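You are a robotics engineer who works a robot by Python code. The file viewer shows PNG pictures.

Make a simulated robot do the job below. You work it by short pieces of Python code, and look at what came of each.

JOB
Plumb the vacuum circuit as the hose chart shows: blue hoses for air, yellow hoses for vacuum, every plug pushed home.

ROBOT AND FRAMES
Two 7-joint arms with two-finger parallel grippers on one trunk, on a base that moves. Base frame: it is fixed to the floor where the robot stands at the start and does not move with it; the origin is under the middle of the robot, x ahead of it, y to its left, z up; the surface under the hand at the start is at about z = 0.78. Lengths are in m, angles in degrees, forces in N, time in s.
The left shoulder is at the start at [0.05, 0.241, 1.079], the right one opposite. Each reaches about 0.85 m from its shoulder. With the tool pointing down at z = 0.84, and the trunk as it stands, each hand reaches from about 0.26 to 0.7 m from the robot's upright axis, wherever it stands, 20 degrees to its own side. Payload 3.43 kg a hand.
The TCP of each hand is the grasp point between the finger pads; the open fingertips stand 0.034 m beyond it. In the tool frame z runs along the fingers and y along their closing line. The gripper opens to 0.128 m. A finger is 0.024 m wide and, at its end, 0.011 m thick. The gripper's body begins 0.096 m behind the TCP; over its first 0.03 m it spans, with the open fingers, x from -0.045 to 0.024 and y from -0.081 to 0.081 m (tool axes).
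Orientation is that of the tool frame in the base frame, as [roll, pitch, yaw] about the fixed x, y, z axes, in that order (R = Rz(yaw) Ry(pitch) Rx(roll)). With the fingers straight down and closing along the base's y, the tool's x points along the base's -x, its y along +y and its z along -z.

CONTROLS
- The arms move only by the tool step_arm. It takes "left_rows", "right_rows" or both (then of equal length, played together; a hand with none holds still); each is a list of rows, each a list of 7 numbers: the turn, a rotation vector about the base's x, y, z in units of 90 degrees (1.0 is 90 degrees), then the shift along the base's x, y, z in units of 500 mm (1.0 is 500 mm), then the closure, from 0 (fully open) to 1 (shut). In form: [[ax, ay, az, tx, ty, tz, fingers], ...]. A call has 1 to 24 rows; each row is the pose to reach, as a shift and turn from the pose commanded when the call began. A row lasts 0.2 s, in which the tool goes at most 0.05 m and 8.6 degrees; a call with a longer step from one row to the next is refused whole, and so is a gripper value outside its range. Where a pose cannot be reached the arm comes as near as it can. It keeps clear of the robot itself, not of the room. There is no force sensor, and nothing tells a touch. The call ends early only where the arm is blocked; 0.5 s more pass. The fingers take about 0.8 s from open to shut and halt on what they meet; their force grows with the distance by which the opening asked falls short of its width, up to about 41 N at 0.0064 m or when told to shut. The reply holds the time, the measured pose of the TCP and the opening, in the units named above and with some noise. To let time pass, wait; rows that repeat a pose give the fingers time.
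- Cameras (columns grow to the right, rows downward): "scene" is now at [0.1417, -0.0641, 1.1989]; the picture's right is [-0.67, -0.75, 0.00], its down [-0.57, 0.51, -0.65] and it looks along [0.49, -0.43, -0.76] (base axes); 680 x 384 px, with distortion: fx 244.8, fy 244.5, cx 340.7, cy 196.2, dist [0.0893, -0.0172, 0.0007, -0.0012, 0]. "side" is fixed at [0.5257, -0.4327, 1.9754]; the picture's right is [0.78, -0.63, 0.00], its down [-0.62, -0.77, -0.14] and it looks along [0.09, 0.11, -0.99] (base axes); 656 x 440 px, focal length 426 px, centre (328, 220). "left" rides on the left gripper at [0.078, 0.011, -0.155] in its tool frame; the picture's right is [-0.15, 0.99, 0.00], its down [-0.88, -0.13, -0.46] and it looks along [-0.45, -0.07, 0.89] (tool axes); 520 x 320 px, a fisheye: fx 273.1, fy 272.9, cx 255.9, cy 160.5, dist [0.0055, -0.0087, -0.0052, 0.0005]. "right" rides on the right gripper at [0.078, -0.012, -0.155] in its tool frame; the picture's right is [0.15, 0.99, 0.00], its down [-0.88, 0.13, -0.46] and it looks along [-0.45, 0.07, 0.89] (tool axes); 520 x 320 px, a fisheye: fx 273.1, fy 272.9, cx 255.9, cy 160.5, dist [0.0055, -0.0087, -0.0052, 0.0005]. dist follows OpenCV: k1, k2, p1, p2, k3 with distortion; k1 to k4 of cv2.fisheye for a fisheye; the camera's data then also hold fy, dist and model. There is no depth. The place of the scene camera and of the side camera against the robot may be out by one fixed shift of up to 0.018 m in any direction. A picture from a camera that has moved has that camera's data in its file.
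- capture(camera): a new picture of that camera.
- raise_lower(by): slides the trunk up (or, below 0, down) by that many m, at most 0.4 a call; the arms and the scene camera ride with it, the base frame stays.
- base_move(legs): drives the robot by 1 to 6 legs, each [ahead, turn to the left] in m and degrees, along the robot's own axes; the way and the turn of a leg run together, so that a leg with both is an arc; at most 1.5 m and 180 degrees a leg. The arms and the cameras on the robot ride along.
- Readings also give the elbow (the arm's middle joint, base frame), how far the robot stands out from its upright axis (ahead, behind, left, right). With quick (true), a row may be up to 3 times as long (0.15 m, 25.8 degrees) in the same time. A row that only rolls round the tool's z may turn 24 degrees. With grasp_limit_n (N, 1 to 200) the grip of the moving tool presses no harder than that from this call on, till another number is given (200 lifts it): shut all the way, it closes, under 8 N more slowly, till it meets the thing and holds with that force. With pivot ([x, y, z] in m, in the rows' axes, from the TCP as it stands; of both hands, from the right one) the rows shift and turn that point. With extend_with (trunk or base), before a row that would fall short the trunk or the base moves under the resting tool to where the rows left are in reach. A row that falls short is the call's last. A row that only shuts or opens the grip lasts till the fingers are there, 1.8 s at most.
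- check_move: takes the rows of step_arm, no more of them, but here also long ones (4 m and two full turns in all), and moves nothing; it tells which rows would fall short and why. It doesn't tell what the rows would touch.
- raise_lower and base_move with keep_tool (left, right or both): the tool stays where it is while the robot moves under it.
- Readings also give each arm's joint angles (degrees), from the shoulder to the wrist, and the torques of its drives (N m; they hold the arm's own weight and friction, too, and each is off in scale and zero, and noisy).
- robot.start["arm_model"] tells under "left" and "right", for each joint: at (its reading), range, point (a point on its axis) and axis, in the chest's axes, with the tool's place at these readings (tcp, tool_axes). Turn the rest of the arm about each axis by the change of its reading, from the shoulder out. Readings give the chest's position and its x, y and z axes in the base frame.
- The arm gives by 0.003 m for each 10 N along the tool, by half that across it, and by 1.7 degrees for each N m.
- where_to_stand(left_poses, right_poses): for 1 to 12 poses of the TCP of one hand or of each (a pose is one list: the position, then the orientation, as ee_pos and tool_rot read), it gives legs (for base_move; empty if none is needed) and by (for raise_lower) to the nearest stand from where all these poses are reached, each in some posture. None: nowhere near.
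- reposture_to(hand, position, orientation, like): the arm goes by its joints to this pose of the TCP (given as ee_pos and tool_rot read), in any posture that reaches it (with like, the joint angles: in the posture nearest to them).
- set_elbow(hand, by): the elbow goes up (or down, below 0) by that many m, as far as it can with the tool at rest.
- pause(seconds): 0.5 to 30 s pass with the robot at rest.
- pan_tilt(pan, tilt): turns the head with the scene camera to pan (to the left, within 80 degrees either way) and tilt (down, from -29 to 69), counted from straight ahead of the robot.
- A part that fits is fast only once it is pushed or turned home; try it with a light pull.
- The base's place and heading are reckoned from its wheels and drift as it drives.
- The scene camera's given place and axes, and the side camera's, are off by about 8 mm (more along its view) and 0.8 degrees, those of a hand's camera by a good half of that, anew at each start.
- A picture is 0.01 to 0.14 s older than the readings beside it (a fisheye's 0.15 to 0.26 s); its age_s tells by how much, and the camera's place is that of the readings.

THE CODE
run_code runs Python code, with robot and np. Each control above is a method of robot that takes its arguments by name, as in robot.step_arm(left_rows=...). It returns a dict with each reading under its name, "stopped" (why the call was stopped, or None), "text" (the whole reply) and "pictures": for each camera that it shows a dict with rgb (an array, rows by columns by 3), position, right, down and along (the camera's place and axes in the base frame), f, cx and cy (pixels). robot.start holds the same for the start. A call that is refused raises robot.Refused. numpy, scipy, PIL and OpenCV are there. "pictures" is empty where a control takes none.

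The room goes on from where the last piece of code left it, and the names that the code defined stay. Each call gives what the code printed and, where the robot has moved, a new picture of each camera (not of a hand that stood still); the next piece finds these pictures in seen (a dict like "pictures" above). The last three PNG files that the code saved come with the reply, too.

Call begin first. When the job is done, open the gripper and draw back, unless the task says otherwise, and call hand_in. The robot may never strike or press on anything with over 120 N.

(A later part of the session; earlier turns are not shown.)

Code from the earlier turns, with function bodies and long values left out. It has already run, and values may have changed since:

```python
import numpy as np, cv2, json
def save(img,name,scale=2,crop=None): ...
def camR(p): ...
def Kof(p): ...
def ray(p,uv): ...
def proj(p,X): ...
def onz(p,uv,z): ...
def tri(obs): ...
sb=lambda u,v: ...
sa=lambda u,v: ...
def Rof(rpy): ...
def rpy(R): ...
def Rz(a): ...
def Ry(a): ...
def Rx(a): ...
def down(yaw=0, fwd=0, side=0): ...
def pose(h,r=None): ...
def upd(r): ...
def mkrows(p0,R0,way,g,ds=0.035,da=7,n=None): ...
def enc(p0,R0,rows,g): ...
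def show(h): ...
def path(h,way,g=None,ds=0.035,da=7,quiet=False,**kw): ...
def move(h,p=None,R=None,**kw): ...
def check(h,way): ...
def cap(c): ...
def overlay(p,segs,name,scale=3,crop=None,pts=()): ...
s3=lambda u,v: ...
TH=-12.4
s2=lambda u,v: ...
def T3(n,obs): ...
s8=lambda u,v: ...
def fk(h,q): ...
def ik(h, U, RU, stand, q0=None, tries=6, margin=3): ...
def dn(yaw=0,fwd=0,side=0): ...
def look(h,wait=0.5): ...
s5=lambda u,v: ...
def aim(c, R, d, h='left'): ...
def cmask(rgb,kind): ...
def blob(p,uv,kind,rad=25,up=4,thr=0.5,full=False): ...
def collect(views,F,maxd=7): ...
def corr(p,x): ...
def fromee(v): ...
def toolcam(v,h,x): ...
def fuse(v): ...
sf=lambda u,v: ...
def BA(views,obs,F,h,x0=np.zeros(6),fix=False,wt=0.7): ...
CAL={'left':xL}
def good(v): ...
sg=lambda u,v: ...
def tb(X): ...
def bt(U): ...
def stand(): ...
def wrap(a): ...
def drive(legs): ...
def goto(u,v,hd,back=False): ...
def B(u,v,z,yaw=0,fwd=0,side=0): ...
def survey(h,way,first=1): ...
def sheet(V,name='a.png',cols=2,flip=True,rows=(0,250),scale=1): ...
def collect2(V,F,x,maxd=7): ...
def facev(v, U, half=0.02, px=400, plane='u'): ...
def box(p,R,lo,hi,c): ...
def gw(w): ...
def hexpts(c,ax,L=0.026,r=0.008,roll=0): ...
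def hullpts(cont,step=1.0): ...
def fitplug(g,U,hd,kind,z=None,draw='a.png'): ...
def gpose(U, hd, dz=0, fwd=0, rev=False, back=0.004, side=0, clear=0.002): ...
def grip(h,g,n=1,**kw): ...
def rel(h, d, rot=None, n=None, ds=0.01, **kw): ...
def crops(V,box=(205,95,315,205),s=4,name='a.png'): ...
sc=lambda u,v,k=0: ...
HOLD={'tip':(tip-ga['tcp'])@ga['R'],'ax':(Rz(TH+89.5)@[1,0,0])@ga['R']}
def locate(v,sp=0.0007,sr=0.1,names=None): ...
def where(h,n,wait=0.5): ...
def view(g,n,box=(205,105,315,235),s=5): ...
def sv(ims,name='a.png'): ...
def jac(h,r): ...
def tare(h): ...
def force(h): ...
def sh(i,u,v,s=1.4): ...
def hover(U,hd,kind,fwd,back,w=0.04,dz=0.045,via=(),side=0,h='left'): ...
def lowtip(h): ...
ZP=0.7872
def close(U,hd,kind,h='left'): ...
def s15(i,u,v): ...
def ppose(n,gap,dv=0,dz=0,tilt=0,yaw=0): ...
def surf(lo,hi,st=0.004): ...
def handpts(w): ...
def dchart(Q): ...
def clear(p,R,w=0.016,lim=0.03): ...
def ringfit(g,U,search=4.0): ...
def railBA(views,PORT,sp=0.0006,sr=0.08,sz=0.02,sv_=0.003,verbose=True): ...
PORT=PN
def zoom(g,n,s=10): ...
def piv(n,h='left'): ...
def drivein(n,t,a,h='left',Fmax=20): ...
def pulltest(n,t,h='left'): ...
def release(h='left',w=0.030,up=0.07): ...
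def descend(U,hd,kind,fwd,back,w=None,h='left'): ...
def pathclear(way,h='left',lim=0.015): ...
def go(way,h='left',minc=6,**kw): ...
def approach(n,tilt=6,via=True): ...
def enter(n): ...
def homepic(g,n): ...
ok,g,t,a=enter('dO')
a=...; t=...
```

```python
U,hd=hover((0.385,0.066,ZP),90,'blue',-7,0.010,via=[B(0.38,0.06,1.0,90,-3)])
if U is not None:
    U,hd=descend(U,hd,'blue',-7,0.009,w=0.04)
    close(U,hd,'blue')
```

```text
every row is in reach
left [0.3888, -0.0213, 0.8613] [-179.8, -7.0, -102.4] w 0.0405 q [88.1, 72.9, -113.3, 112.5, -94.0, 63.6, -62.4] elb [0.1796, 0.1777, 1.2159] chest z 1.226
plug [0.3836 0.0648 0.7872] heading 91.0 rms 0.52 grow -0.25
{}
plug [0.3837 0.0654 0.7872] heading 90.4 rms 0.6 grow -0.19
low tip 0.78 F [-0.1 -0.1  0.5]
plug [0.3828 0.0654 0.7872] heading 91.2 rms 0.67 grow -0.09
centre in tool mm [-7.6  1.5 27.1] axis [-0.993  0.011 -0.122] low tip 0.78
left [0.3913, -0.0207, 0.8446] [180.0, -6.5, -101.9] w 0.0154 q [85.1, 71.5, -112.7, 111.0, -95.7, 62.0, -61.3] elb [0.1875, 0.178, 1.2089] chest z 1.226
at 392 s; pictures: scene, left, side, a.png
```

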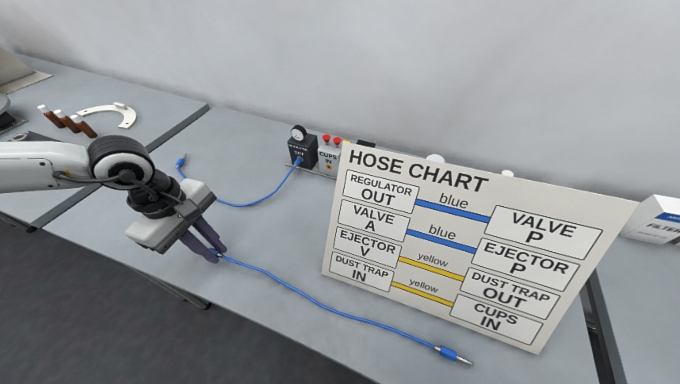

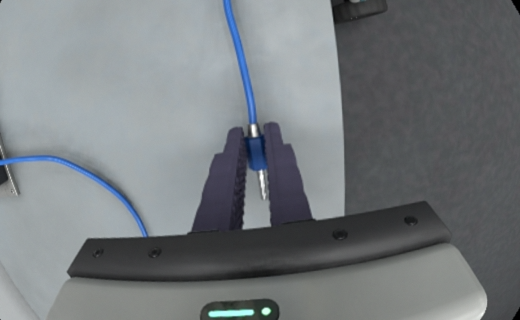

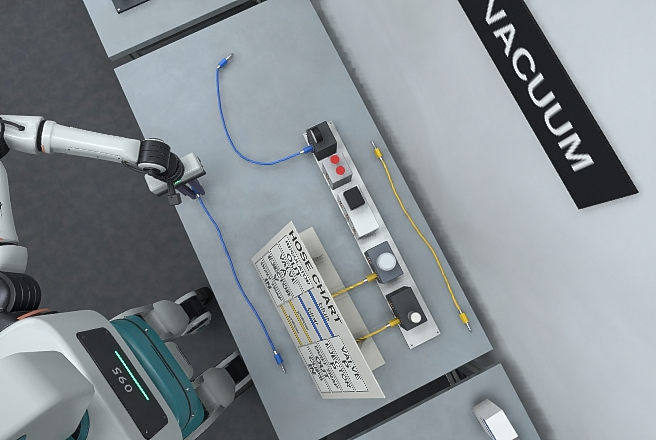

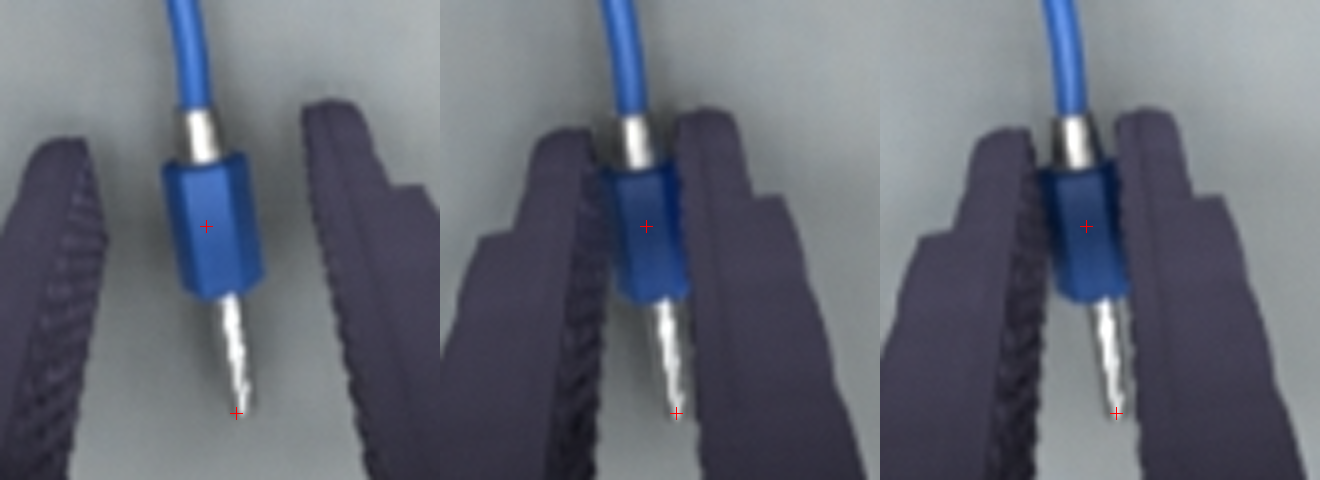

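```python
HOLD['tip']=HOLD['tip']+HOLD['ax']*0.0007
ok=go([B(0.385,0.07,1.0,90,0),B(0.385,0.07,1.2,80,20),B(0.40,0.06,1.33,55,35),B(0.44,0.04,1.41,30,45)],ds=0.02,da=4,quiet=True)
if ok: ok=go([B(0.60,0.0,1.41,25,45)],ds=0.012,da=4,quiet=True)
if ok:
    r=upd(robot.base_move(legs=[[0,-24.0]],keep_tool='left'));print(stand())
    robot.pause(seconds=1.5)
    ok=go([B(0.67,-0.02,1.38,20,45),B(0.68,-0.04,1.32,15,45),B(0.70,-0.15,1.26,5,40)],ds=0.012,da=4,quiet=True)
if ok:
    r=upd(robot.base_move(legs=[[0,float(-35-stand()[2])],[0.022,0]],keep_tool='left'));print(stand());show('left')
    robot.pan_tilt(pan=40,tilt=42)
```

```text
least clearance mm {}
every row is in reach
least clearance mm {}
every row is in reach
[  0.0871  -0.3442 -12.6   ]
least clearance mm {}
every row is in reach
[  0.1034  -0.357  -35.5   ]
left [0.6528, -0.2938, 1.2597] [-180.0, 40.2, 172.4] w 0.0154 q [148.0, 89.5, -102.3, 120.4, -105.8, 112.7, -122.4] elb [0.4781, -0.0402, 1.2481] chest z 1.2323
at 422 s; pictures: scene, right, left, side
```

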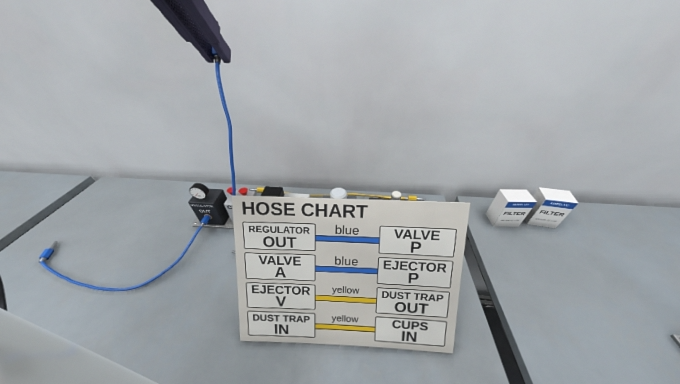

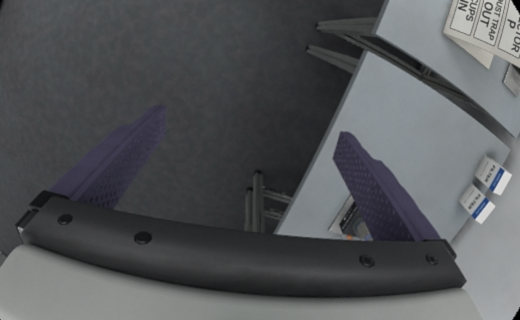

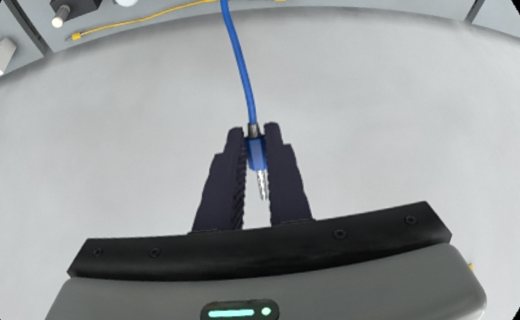

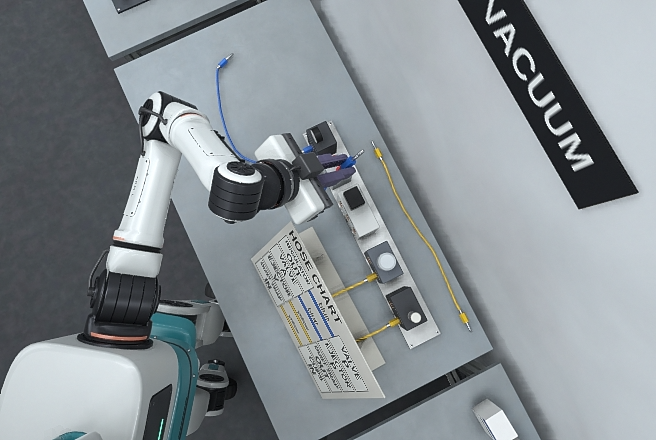

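```python
VA=[]
for w in [B(0.70,-0.26,1.17,-3,25),B(0.68,-0.34,1.10,-5,15),B(0.68,-0.40,1.05,-5,5)]:
    if not go([w],ds=0.012,da=4,quiet=True): break
    VA.append(look('left'))
sv([overlay(good(VA[-1]),[],None,2.2,(0,0,520,200),pts=[(bt(PORT[n]),(0,255,0)) for n in PORT])])
```

```text
least clearance mm {}
every row is in reach
least clearance mm {}
every row is in reach
least clearance mm {}
every row is in reach
at 431 s; pictures: scene, left, side, a.png
```

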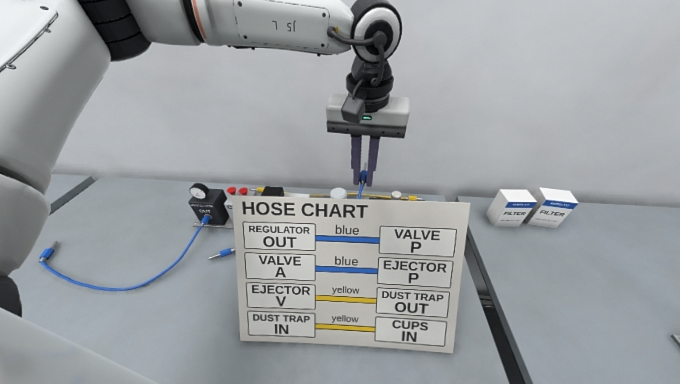

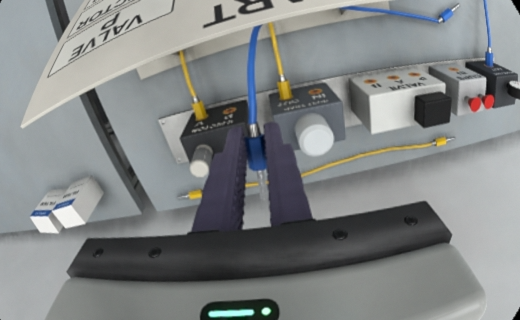

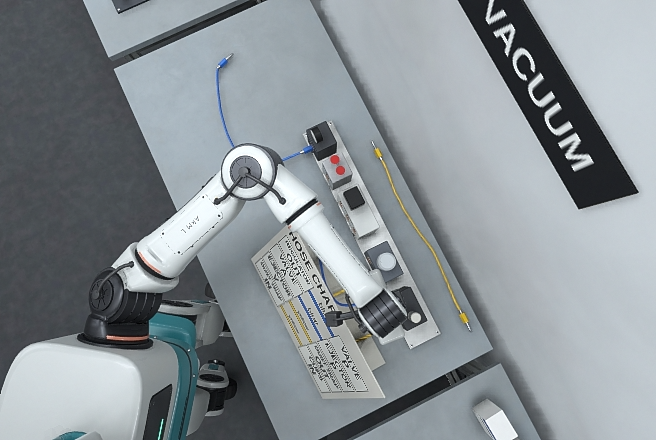

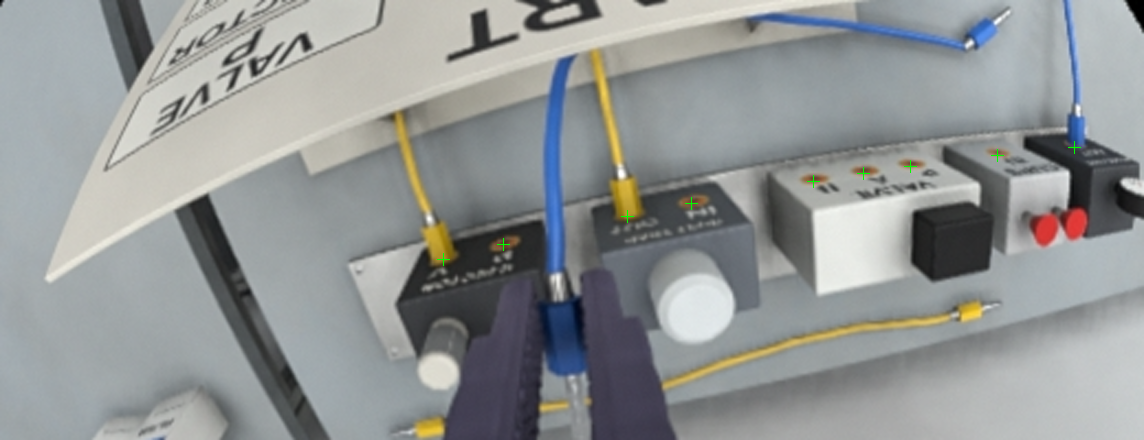

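```python
USED={'reg','eV','dO'}
VB=[]
for w in [ppose('eP',0.015,0.03,0.13,3,-6),ppose('eP',0.013,0.015,0.07,6,-3),ppose('eP',0.011,0.0,0.04,7,0)]:
    if not go([w],ds=0.01,da=3,quiet=True): break
    VB.append(look('left'))
_ring=ringfit
def ringfit(g,U,search=4.0):
    for n in USED:
        if abs(PORT[n][1]-U[1])<0.01: return None
    return _ring(g,U,search)
PORT,gs=railBA(VA[1:]+VB,PORT,sz=0.0002,sv_=0.0003)
g,t,a=approach('eP',via=False)
```

```text
least clearance mm {}
every row is in reach
least clearance mm {}
every row is in reach
least clearance mm {}
every row is in reach
rms 0.04 cost 2.9 n 17 slope deg -0.15 shift mm [-1.  1.  0.] sd [0.4 0.4 0.2]
{'reg': ([0.7239, 0.0294, 0.8238], 0), 'cups': ([0.724, -0.065, 0.8238], 0), 'vP': ([0.7241, -0.1504, 0.8238], 1), 'vA': ([0.7241, -0.1903, 0.8238], 4), 'vB': ([0.7241, -0.23, 0.8238], 5), 'dI': ([0.7242, -0.3175, 0.8238], 5), 'dO': ([0.7242, -0.3614, 0.8238], 0), 'eP': ([0.7242, -0.4469, 0.8238], 2), 'eV': ([0.7243, -0.4902, 0.8238], 0)}
least clearance mm {'cam-chart': 13.2}
every row is in reach
tip-port mm [-6.2  1.  -0.1] by readings [-5.4  1.  -0.4] axis yaw,pitch [-0.2 -6.3] w 0.0154 ['vA', 'vB', 'dI']
tip-port mm [-2.6  0.1  2.6] by readings [-2.3  0.2  2.6] axis yaw,pitch [-0.3 -6.3] w 0.0154 ['vA', 'vB', 'dI']
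at 440 s; pictures: scene, left, side, a.png
```

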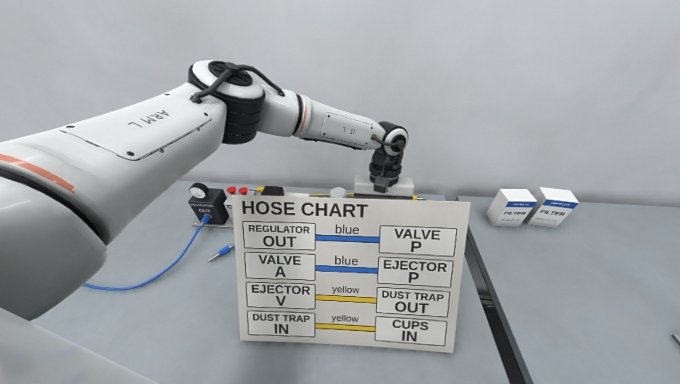

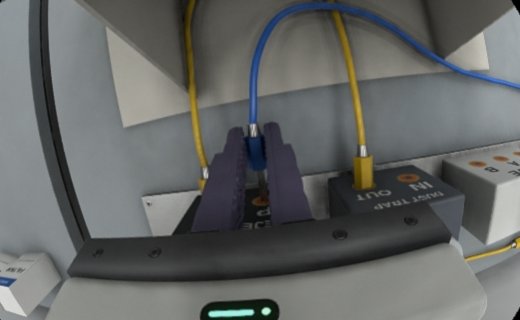

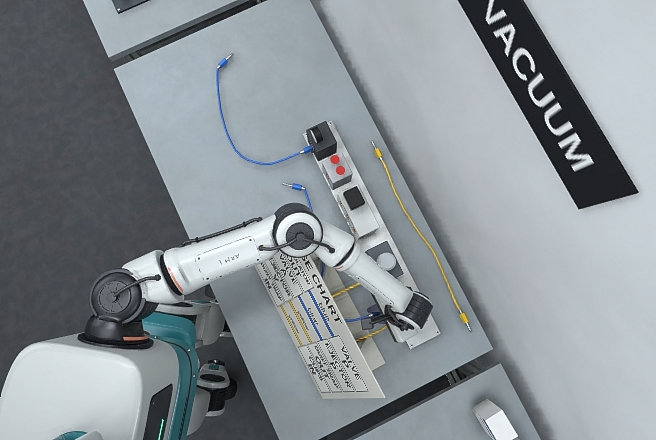

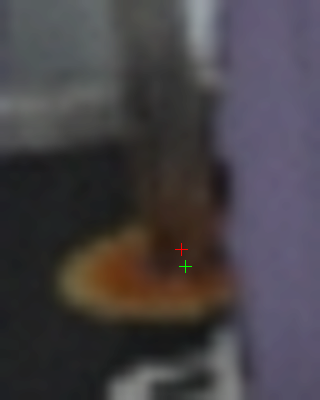

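```python
rel('left',[0,-0.0002,-0.0012]);g,t,a=where('left','eP');tare('left')
ok,g,t,a=enter('eP')
if ok:
    g,t,a=drivein('eP',t,a);homepic(g,'eP')
```

```text
tip-port mm [-1.9 -0.4  1.2] by readings [-1.7 -0.2  1.1] axis yaw,pitch [-0.2 -6.3] w 0.0154 ['vA', 'vB', 'dI']
tip [-1.3 -0.3  1.2] F [ 0.1 -0.2  0.2] 2
tip [1.2 0.  1. ] F [ 0.9 -0.5 -0.4] 3
tip [ 3.5 -0.2  1.8] F [ 0.5 -0.4 -1.5] 3
tip [5.4 0.  1.4] F [ 0.5  0.1 -0. ] 3
tip [7.1 0.1 1.6] yaw,pitch [-0.2 -4.2] F [ 2.8  0.  -1.4] w 0.0154 3
tip [8.9 0.  1.7] yaw,pitch [-0.1 -2.3] F [ 5.5 -0.3 -2.4] w 0.0154 3
tip [11.7  0.1  1.6] yaw,pitch [-0.3 -2. ] F [ 5.6  0.5 -0.9] w 0.0154 3
tip [15.1  0.   2. ] yaw,pitch [0.  0.1] F [ 3.7  0.2 -0.1] w 0.0154 3
tip [16.1  0.   1.9] yaw,pitch [-0.1 -0.3] F [ 7.1  0.1 -0.3] w 0.0154 3
tip [17.3  0.   1.8] yaw,pitch [ 0.1 -0.4] F [10.6 -1.6 -2.9] w 0.0154 3
tip [20.6  0.   1.8] yaw,pitch [-0.1  0.1] F [ 9.1  0.3 -1.5] w 0.0154 3
tip [23.5 -0.   1.9] yaw,pitch [-0.1  0.1] F [ 9.  -0.  -1.6] w 0.0154 3
tip [26.6  0.2  1.6] yaw,pitch [-0.1  0.1] F [ 9.2  1.5 -1.2] w 0.0154 3
tip [27.7  0.1  1.8] yaw,pitch [-0. -0.] F [11.7 -0.3 -1.6] w 0.0154 3
tip [27.7  0.1  1.5] yaw,pitch [-0.1 -0.3] F [16.9 -0.9 -4.4] w 0.0154 3
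tip [27.7 -0.1  1.3] yaw,pitch [-0.2 -0.7] F [21.6 -2.  -3.6] w 0.0154 3
at 459 s; pictures: scene, left, side, b.png, a.png
```

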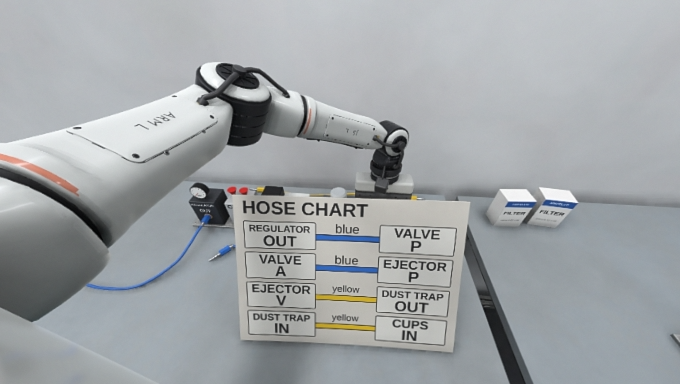

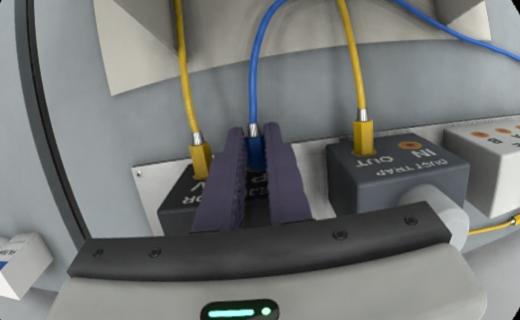

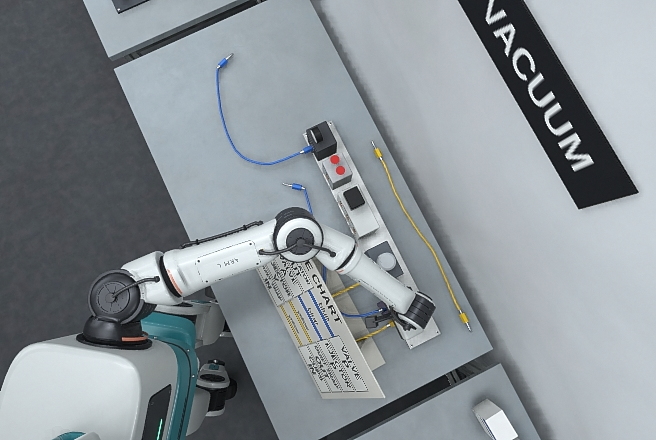

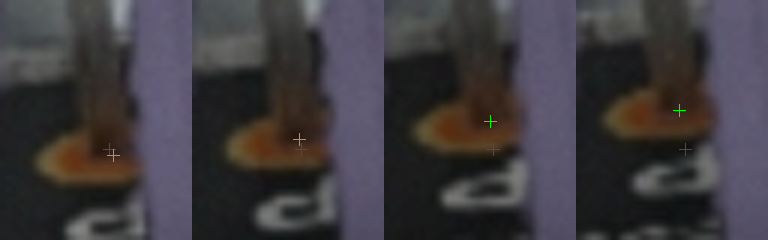

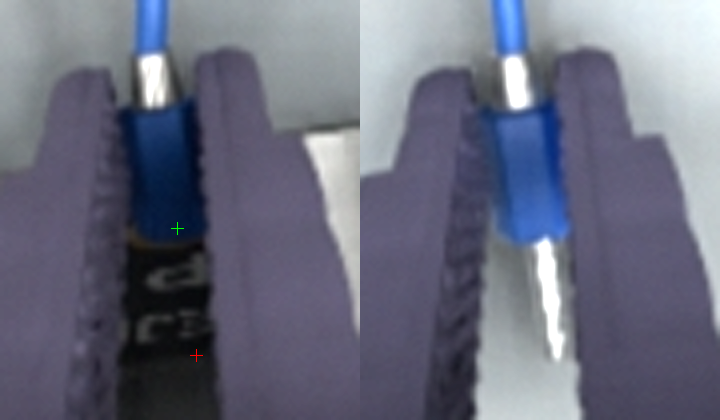

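```python
if pulltest('eP',t):
    release(w=0.028);USED.add('eP')
    V12=survey('left',[B(0.70,-0.44,0.98,0,-5),B(0.69,-0.40,1.12,0,0),B(0.66,-0.2,1.12,20,0),B(0.65,-0.09,1.04,70,0)],first=0)
    g=good(V12[-1]);b=blob(g,proj(g,bt([0.64,-0.06,ZP])),'blue',rad=40,full=True);print(b[:3],tb(onz(g,b[1],ZP)))
    sv([facev(g,[0.64,-0.06,ZP],0.1,600,'z')])
```

```text
tip-port mm [27.6 -0.   1.8] by readings [28.3 -0.7  1.6] axis yaw,pitch [-0.1  1.3] w 0.0154 ['vA', 'vB', 'dI']
pull F [-5.2  2.3  2.8] moved mm -0.2
rest F [3.7 1.  0.6]
left [0.5931, -0.5823, 0.923] [-180.0, -5.8, 167.4] w 0.0283 q [96.0, 37.8, -114.8, 71.9, -72.9, 73.9, -115.4] elb [0.5392, -0.3115, 1.2484] chest z 1.2309
every row is in reach
left [0.6145, -0.2213, 1.0383] [179.9, 0.0, -122.3] w 0.0283 q [125.9, 104.9, -109.4, 110.4, -92.9, 107.6, -68.0] elb [0.4325, 0.0007, 1.1842] chest z 1.2283
(np.float64(10.655687014303577), array([273.8351, 106.8142]), 173.9375) [ 0.6381 -0.043   0.7872]
at 475 s; pictures: scene, left, side, a.png
```

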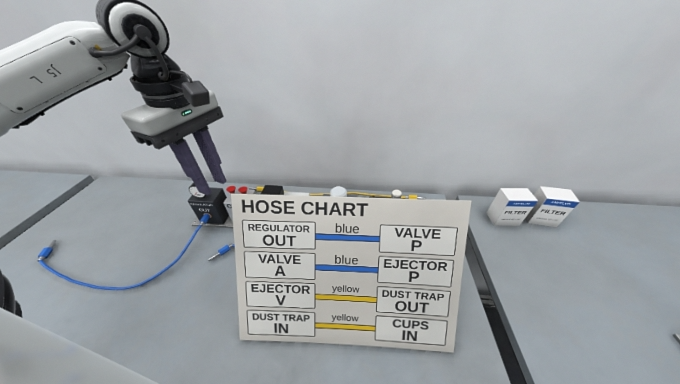

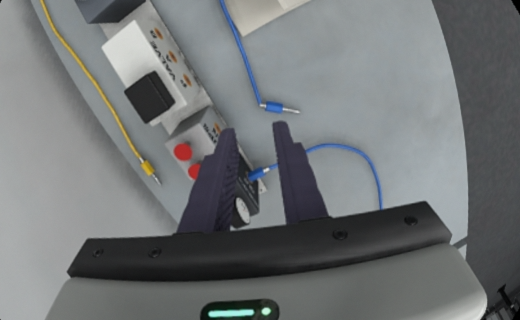

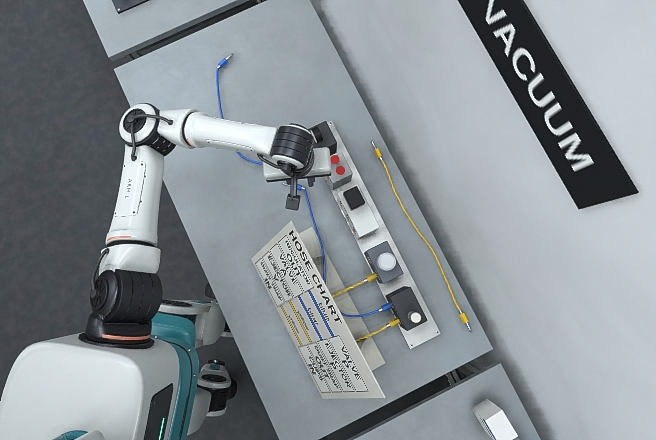

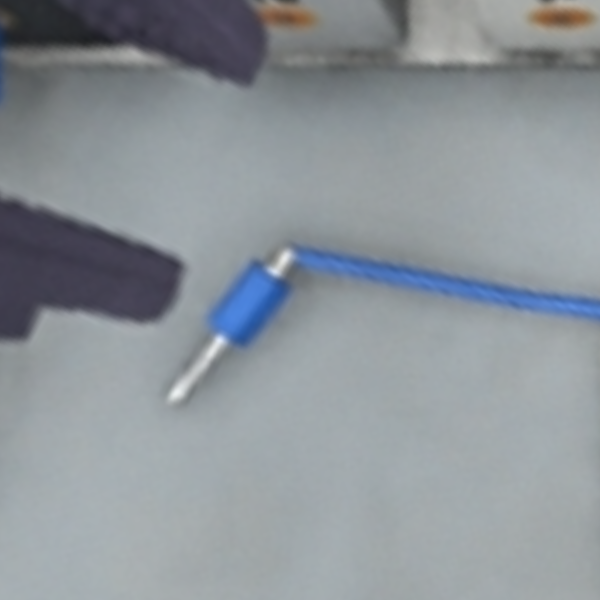

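```python
U,hd=fitplug(g,(0.638,-0.043),143,'blue',draw=None)
via=[gpose(U,hd-35,0.18,-4,back=0.010),gpose(U,hd,0.12,-7,back=0.010)]
pathclear(via+[gpose(U,hd,0,-7,back=0.008)])
U,hd=hover(U,hd,'blue',-7,0.009,w=0.036,via=via)
if U is not None:
    U,hd=descend(U,hd,'blue',-7,0.009,w=0.032)
    close(U,hd,'blue')
```

```text
plug [ 0.6382 -0.043   0.7872] heading 141.4 rms 0.3 grow -0.24
least clearance mm {}
every row is in reach
left [0.6205, -0.1796, 0.8626] [-179.9, -6.9, -51.1] w 0.0365 q [120.3, 118.1, -130.7, 106.7, -106.2, 74.7, -8.8] elb [0.3736, 0.0278, 1.1477] chest z 1.225
plug [ 0.6377 -0.0435  0.7872] heading 141.6 rms 0.57 grow -0.15
{}
plug [ 0.6385 -0.0429  0.7872] heading 141.2 rms 0.64 grow -0.11
low tip 0.7802 F [-0.2 -0.3 -1.1]
plug [ 0.6384 -0.0424  0.7872] heading 141.0 rms 0.66 grow 0.04
centre in tool mm [-8.8 -0.6 27. ] axis [-0.993 -0.006 -0.121] low tip 0.7802
left [0.6198, -0.1799, 0.8446] [180.0, -6.9, -51.1] w 0.0154 q [107.8, 112.9, -128.5, 105.6, -102.3, 64.0, -6.5] elb [0.3887, 0.0266, 1.1815] chest z 1.2253
at 487 s; pictures: scene, left, side, a.png
```

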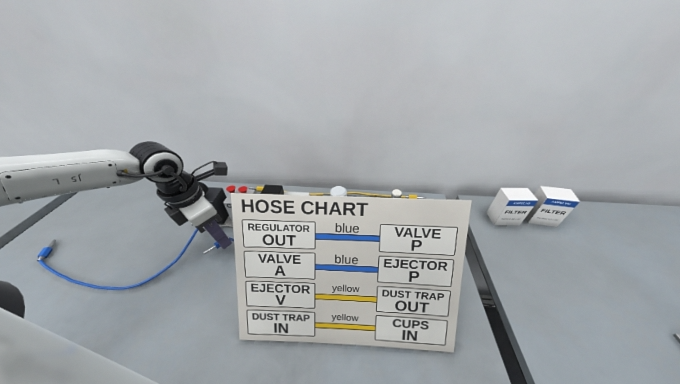

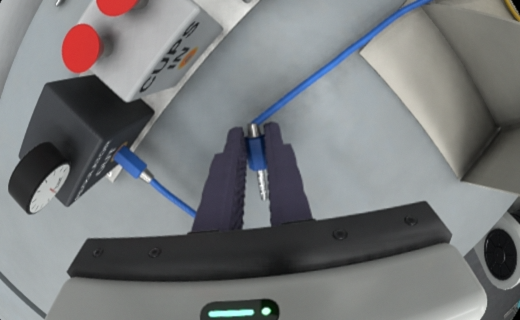

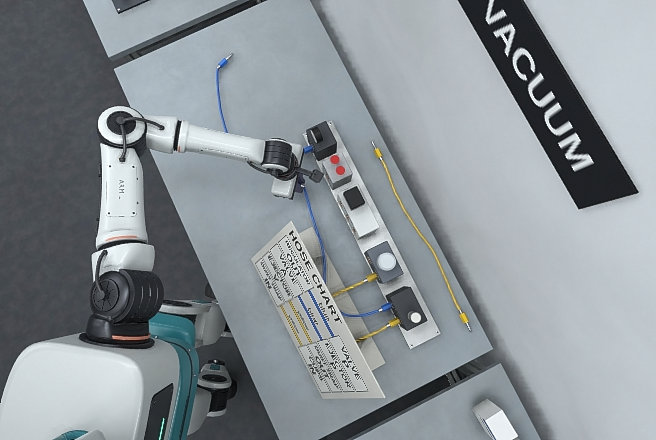

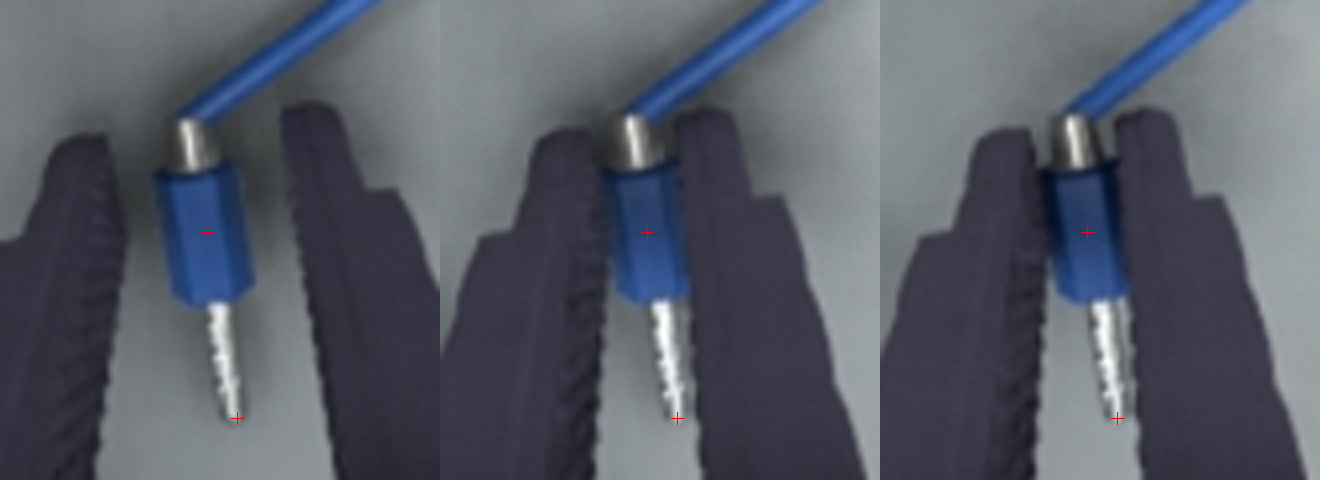

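```python
def approach(n,tilt=6,via=True,dz=0.0012):
    way=([ppose(n,0.012,0,0.07,tilt+1)] if via else [])+[ppose(n,0.009,0,0.02,tilt+1),ppose(n,0.006,0,dz,tilt)]
    if not go(way,ds=0.008,da=3,quiet=True): return None,None,None
    g,t,a=where('left',n)
    rel('left',np.array([-0.003,0,dz])-t,ds=0.003)
    g,t,a=where('left',n);tare('left');sv([zoom(g,n)]);return g,t,a
if go([B(0.65,-0.07,0.92,120,-7),B(0.67,-0.12,0.96,70,-7),B(0.68,-0.16,0.95,20,-8)],ds=0.012,da=5,quiet=True):
    g,t,a=approach('vA',tilt=4,dz=0.0015)
```

```text
least clearance mm {}
every row is in reach
least clearance mm {}
every row is in reach
tip-port mm [-6.  -0.7  3.1] by readings [-5.6  0.4  2.4] axis yaw,pitch [-0.2 -4. ] w 0.0154 ['cups', 'dI']
tip-port mm [-3.1 -0.6  1.3] by readings [-3.5  0.9  0.3] axis yaw,pitch [-0.2 -4.1] w 0.0154 ['cups', 'dI']
at 499 s; pictures: scene, left, side, a.png
```

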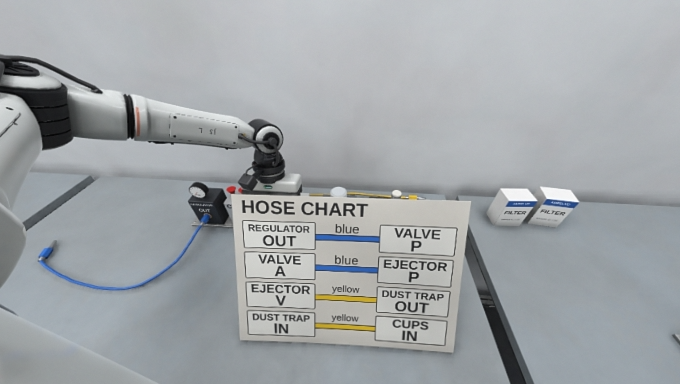

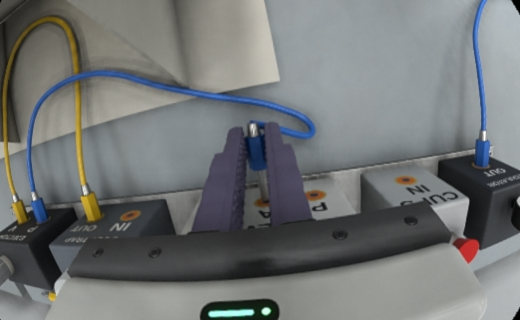

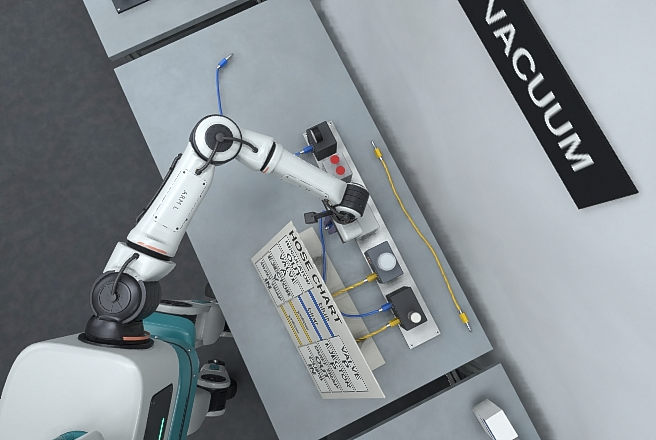

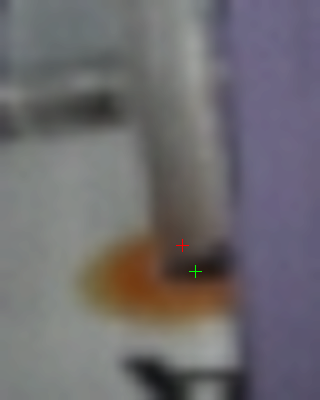

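```python
tare('left')
way=[ppose('vA',0.008,0.01,0.02,5),B(0.665,-0.10,0.875,5,-7),B(0.63,-0.065,0.86,10,-5),B(0.57,-0.07,0.85,10,0)]
if go(way,ds=0.012,da=4,minc=10): vb=look('left',1.0)
```

```text
least clearance mm {'cam-chart': 11.5}
every row is in reach
left [0.5437, -0.1879, 0.8496] [-179.8, 0.5, 177.7] w 0.0154 q [84.9, 112.4, -114.4, 121.0, -104.5, 63.7, -123.1] elb [0.3904, 0.0337, 1.2204] chest z 1.2198
at 504 s; pictures: scene, left, side
```

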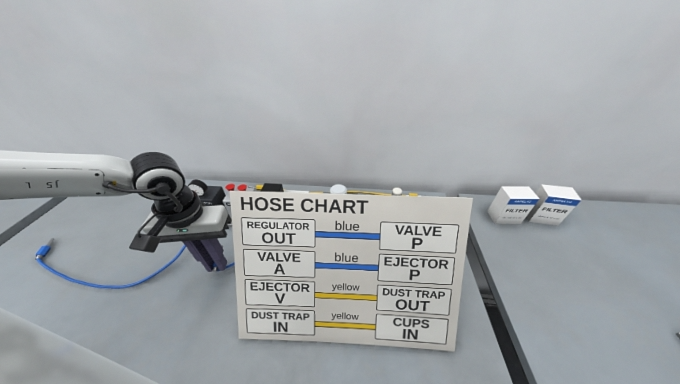

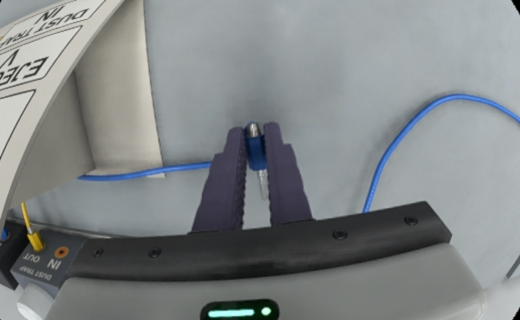

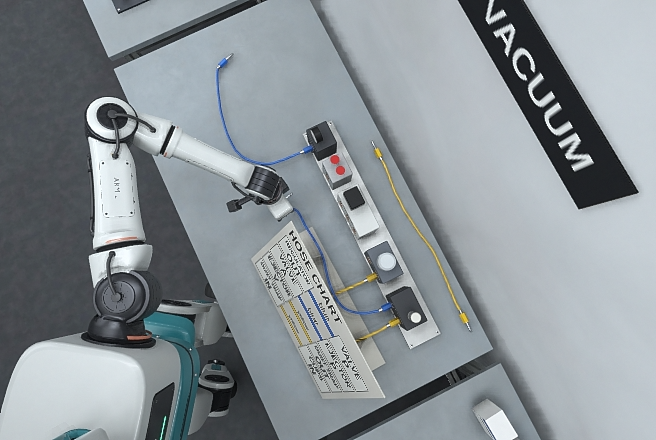

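```python
if go([B(0.64,-0.08,0.89,20,-5),B(0.67,-0.13,0.95,25,-7),B(0.675,-0.19,1.0,20,-7),B(0.685,-0.28,1.0,10,-7),B(0.69,-0.34,0.96,0,-10),B(0.69,-0.33,0.91,0,-12)],ds=0.012,da=4,minc=10): vb=look('left',1.0)
```

```text
least clearance mm {}
every row is in reach
left [0.6067, -0.4657, 0.909] [179.9, -12.1, 167.6] w 0.0149 q [84.3, 58.2, -96.8, 82.6, -81.0, 84.3, -121.7] elb [0.5478, -0.2019, 1.2022] chest z 1.2229
at 514 s; pictures: scene, left, side
```

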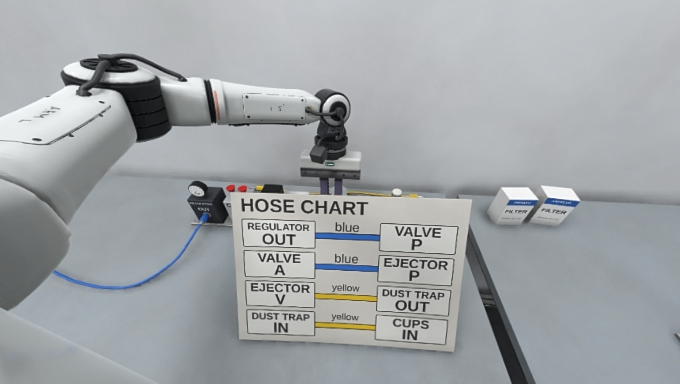

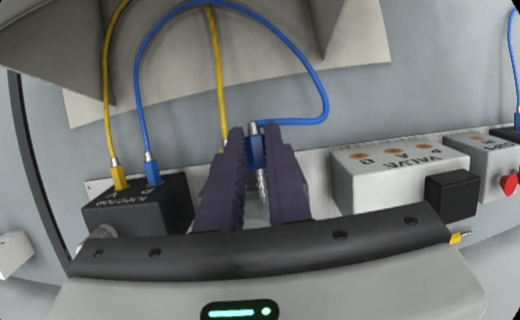

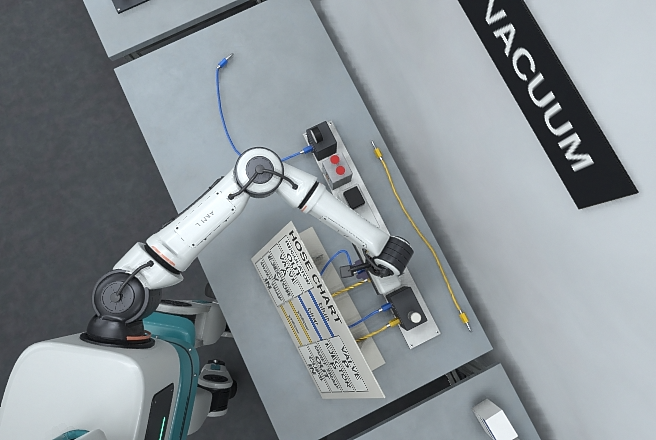

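```python
if go([B(0.69,-0.32,0.94,0,-11),B(0.69,-0.23,0.94,0,-10),B(0.685,-0.16,0.92,0,-9),ppose('vA',0.012,0.015,0.025,4)],ds=0.012,da=4,minc=10):
    vb=look('left',1.0)
    sv([np.clip(overlay(toolcam(v,'left',CAL['left']),[],None,6,(220,110,300,215),pts=[(HOLD['tip'],(255,0,0)),(HOLD['c'],(255,0,0))])*1.3,0,255).astype(np.uint8) for v in (HOLD['ref'],vb)])
```

```text
least clearance mm {'cam-chart': 14.0}
every row is in reach
left [0.6158, -0.3117, 0.8801] [180.0, -11.0, 167.5] w 0.0149 q [78.5, 81.7, -97.5, 94.5, -84.9, 78.7, -133.5] elb [0.5044, -0.0816, 1.2073] chest z 1.2229
at 520 s; pictures: scene, left, side, a.png
```

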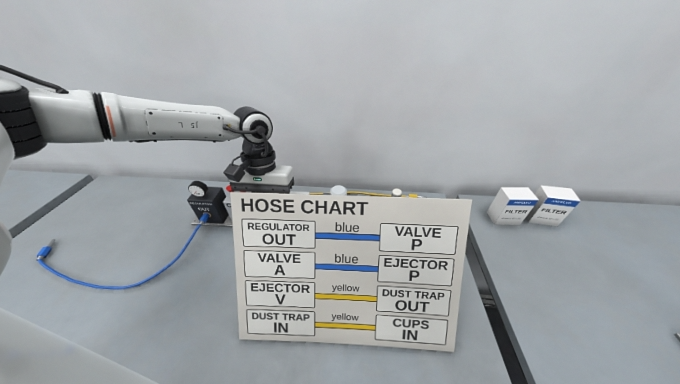

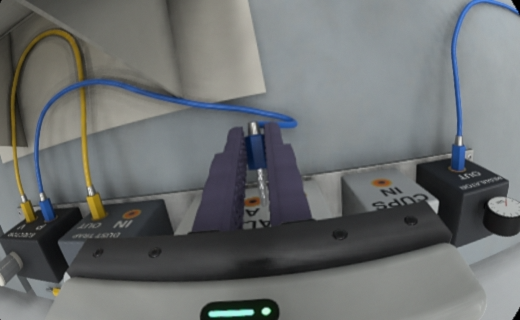

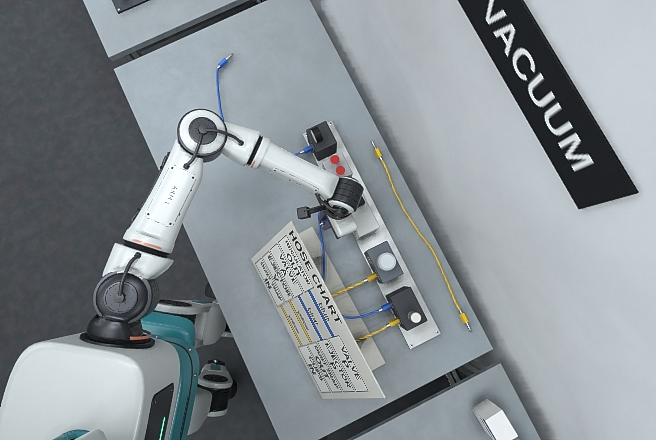

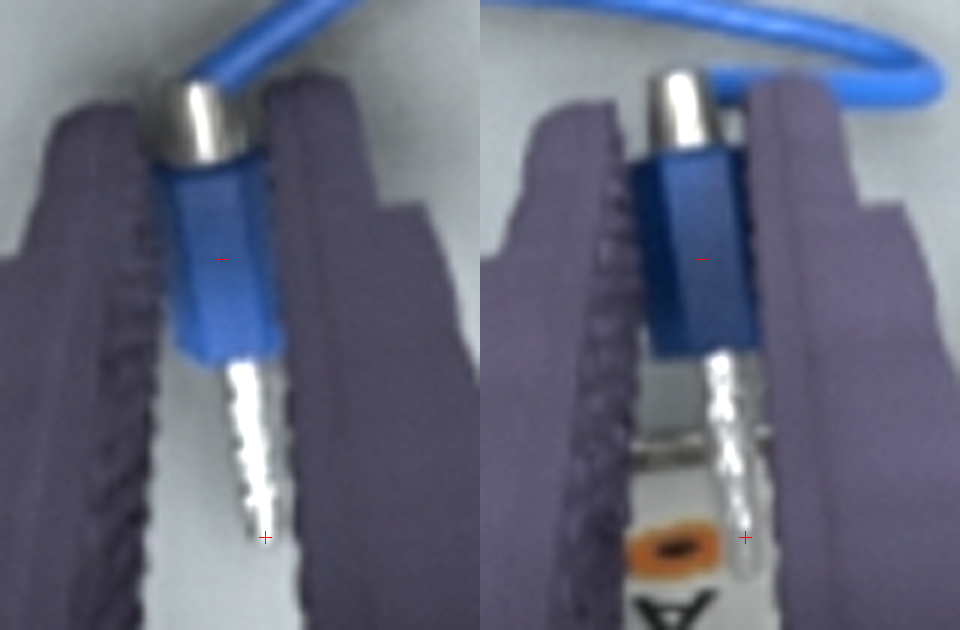

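```python
U1=np.array([0.64,-0.07,ZP]);hd1=100
way=[B(0.675,-0.14,0.89,15,-9),B(0.655,-0.10,0.875,55,-9),gpose(U1,hd1,0.03,-12,back=0.009),gpose(U1,hd1,0.004,-14,back=0.009)]
if go(way,ds=0.01,da=4,minc=8):
    grip('left',gw(0.04));rel('left',[0,0,0.04],ds=0.007)
    move('left',*gpose(U1,hd1,0.07,-7,back=0.009),quiet=True)
    g=good(look('left',1.5));sv([facev(g,U1,0.07,500,'z')])
```

```text
least clearance mm {}
every row is in reach
left [0.614, -0.202, 0.8219] [180.0, -13.8, -92.4] w 0.0149 q [71.8, 104.7, -107.2, 100.8, -77.6, 46.7, -57.9] elb [0.4242, 0.0093, 1.2248] chest z 1.211
at 532 s; pictures: scene, left, side, a.png
```

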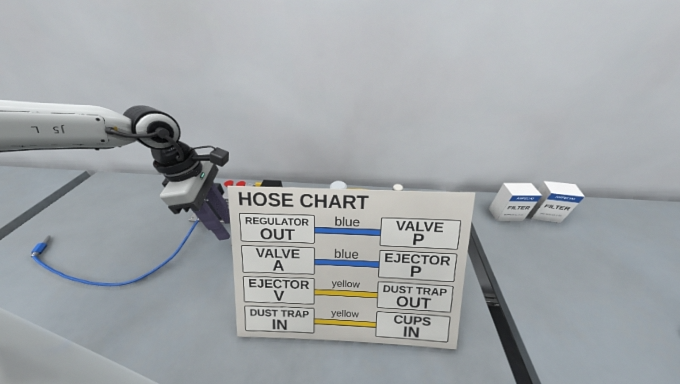

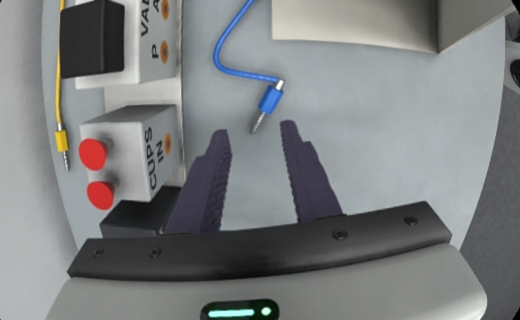

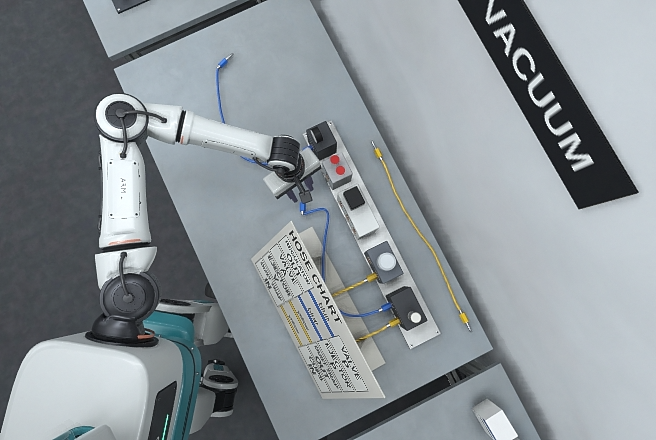

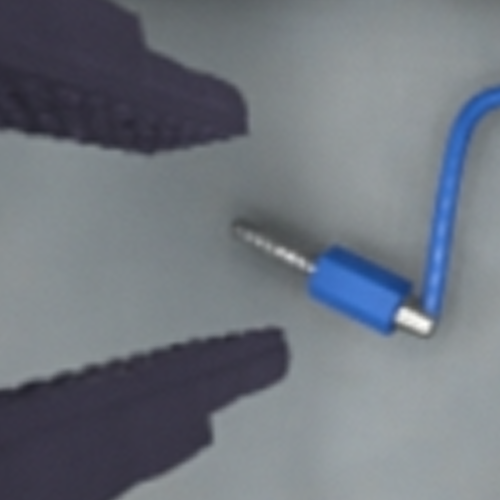

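```python
U,hd=fitplug(g,(0.629,-0.101),62,'blue',draw=None)
def rough(U,hd,kind,back=-0.010,fwd=-10,w=0.030):
    way=[gpose(U,hd,0.035,fwd,back=back,clear=0.0015)]
    if pathclear(way+[gpose(U,hd,0,fwd,back=back,clear=0.0015)])<5 or not go(way,g=gw(w),ds=0.012,da=5,quiet=True): return None,None
    U,hd=fitplug(good(look('left')),U,hd,kind,draw=None);tare('left')
    move('left',*gpose(U,hd,0,fwd,back=back,clear=0.0015),ds=0.005,quiet=True);print('F',force('left').round(1),lowtip('left'))
    v0=look('left');grip('left',1.0,grasp_limit_n=25);v1=look('left');print('w',v1['w'])
    crops([v0,v1],(195,70,325,200),3,'b.png');return U,hd
U,hd=rough(U,hd,'blue')
```

```text
plug [ 0.629  -0.1007  0.7872] heading 63.7 rms 0.33 grow -0.49
least clearance mm {}
least clearance mm {}
every row is in reach
plug [ 0.6284 -0.1019  0.7872] heading 64.9 rms 0.41 grow -0.41
F [-0.4  0.   0.1] 0.7805381968409939
w 0.0157
at 538 s; pictures: scene, left, side, b.png
```

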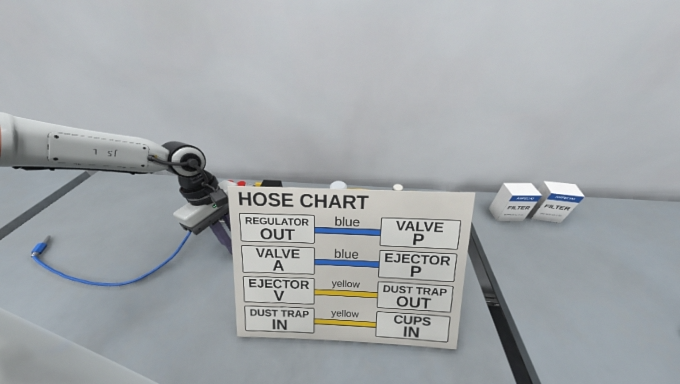

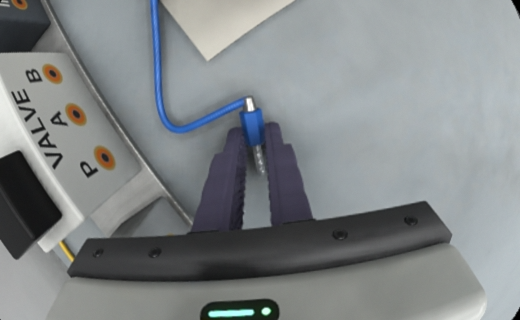

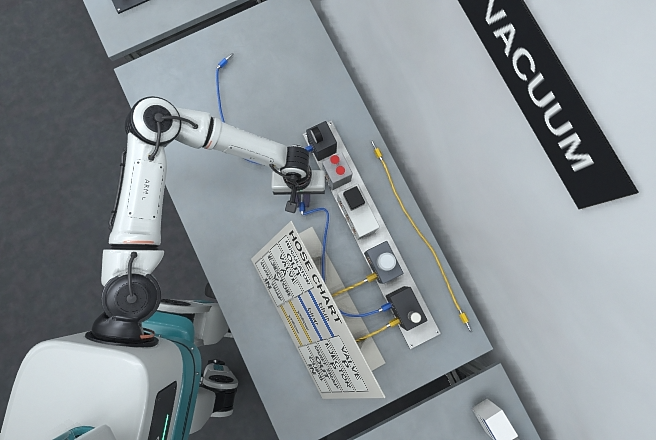

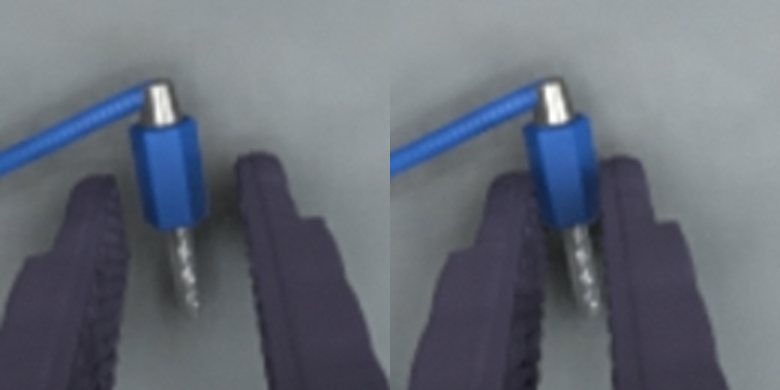

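```python
grip('left',1.0,grasp_limit_n=200)
gp=lambda u,v,hd,dz:gpose([u,v,ZP],hd,dz,-10,back=-0.010,clear=0.0015)
go([gp(0.63,-0.095,80,0.008),gp(0.645,-0.06,95,0.008)],ds=0.008,da=4,quiet=True);tare('left');V=[look('left')]
for i in range(4):
    rel('left',[0.002,0.010,0],ds=0.005);F=force('left');print(tb(pose('left')[0]),F.round(1))
    if F[1]>2.0: break
V.append(look('left'));sheet(V,flip=False,scale=1.3,rows=(0,220))
```

```text
least clearance mm {}
every row is in reach
[ 0.6471 -0.0361  0.8267] [0.3 0.3 1. ]
[ 0.6502 -0.0254  0.8259] [-0.   0.1  0.7]
[ 0.6501 -0.0173  0.8261] [0.1 0.3 1. ]
[ 0.6538 -0.0078  0.8265] [0.2 0.5 0.7]
at 546 s; pictures: scene, left, side, a.png
```

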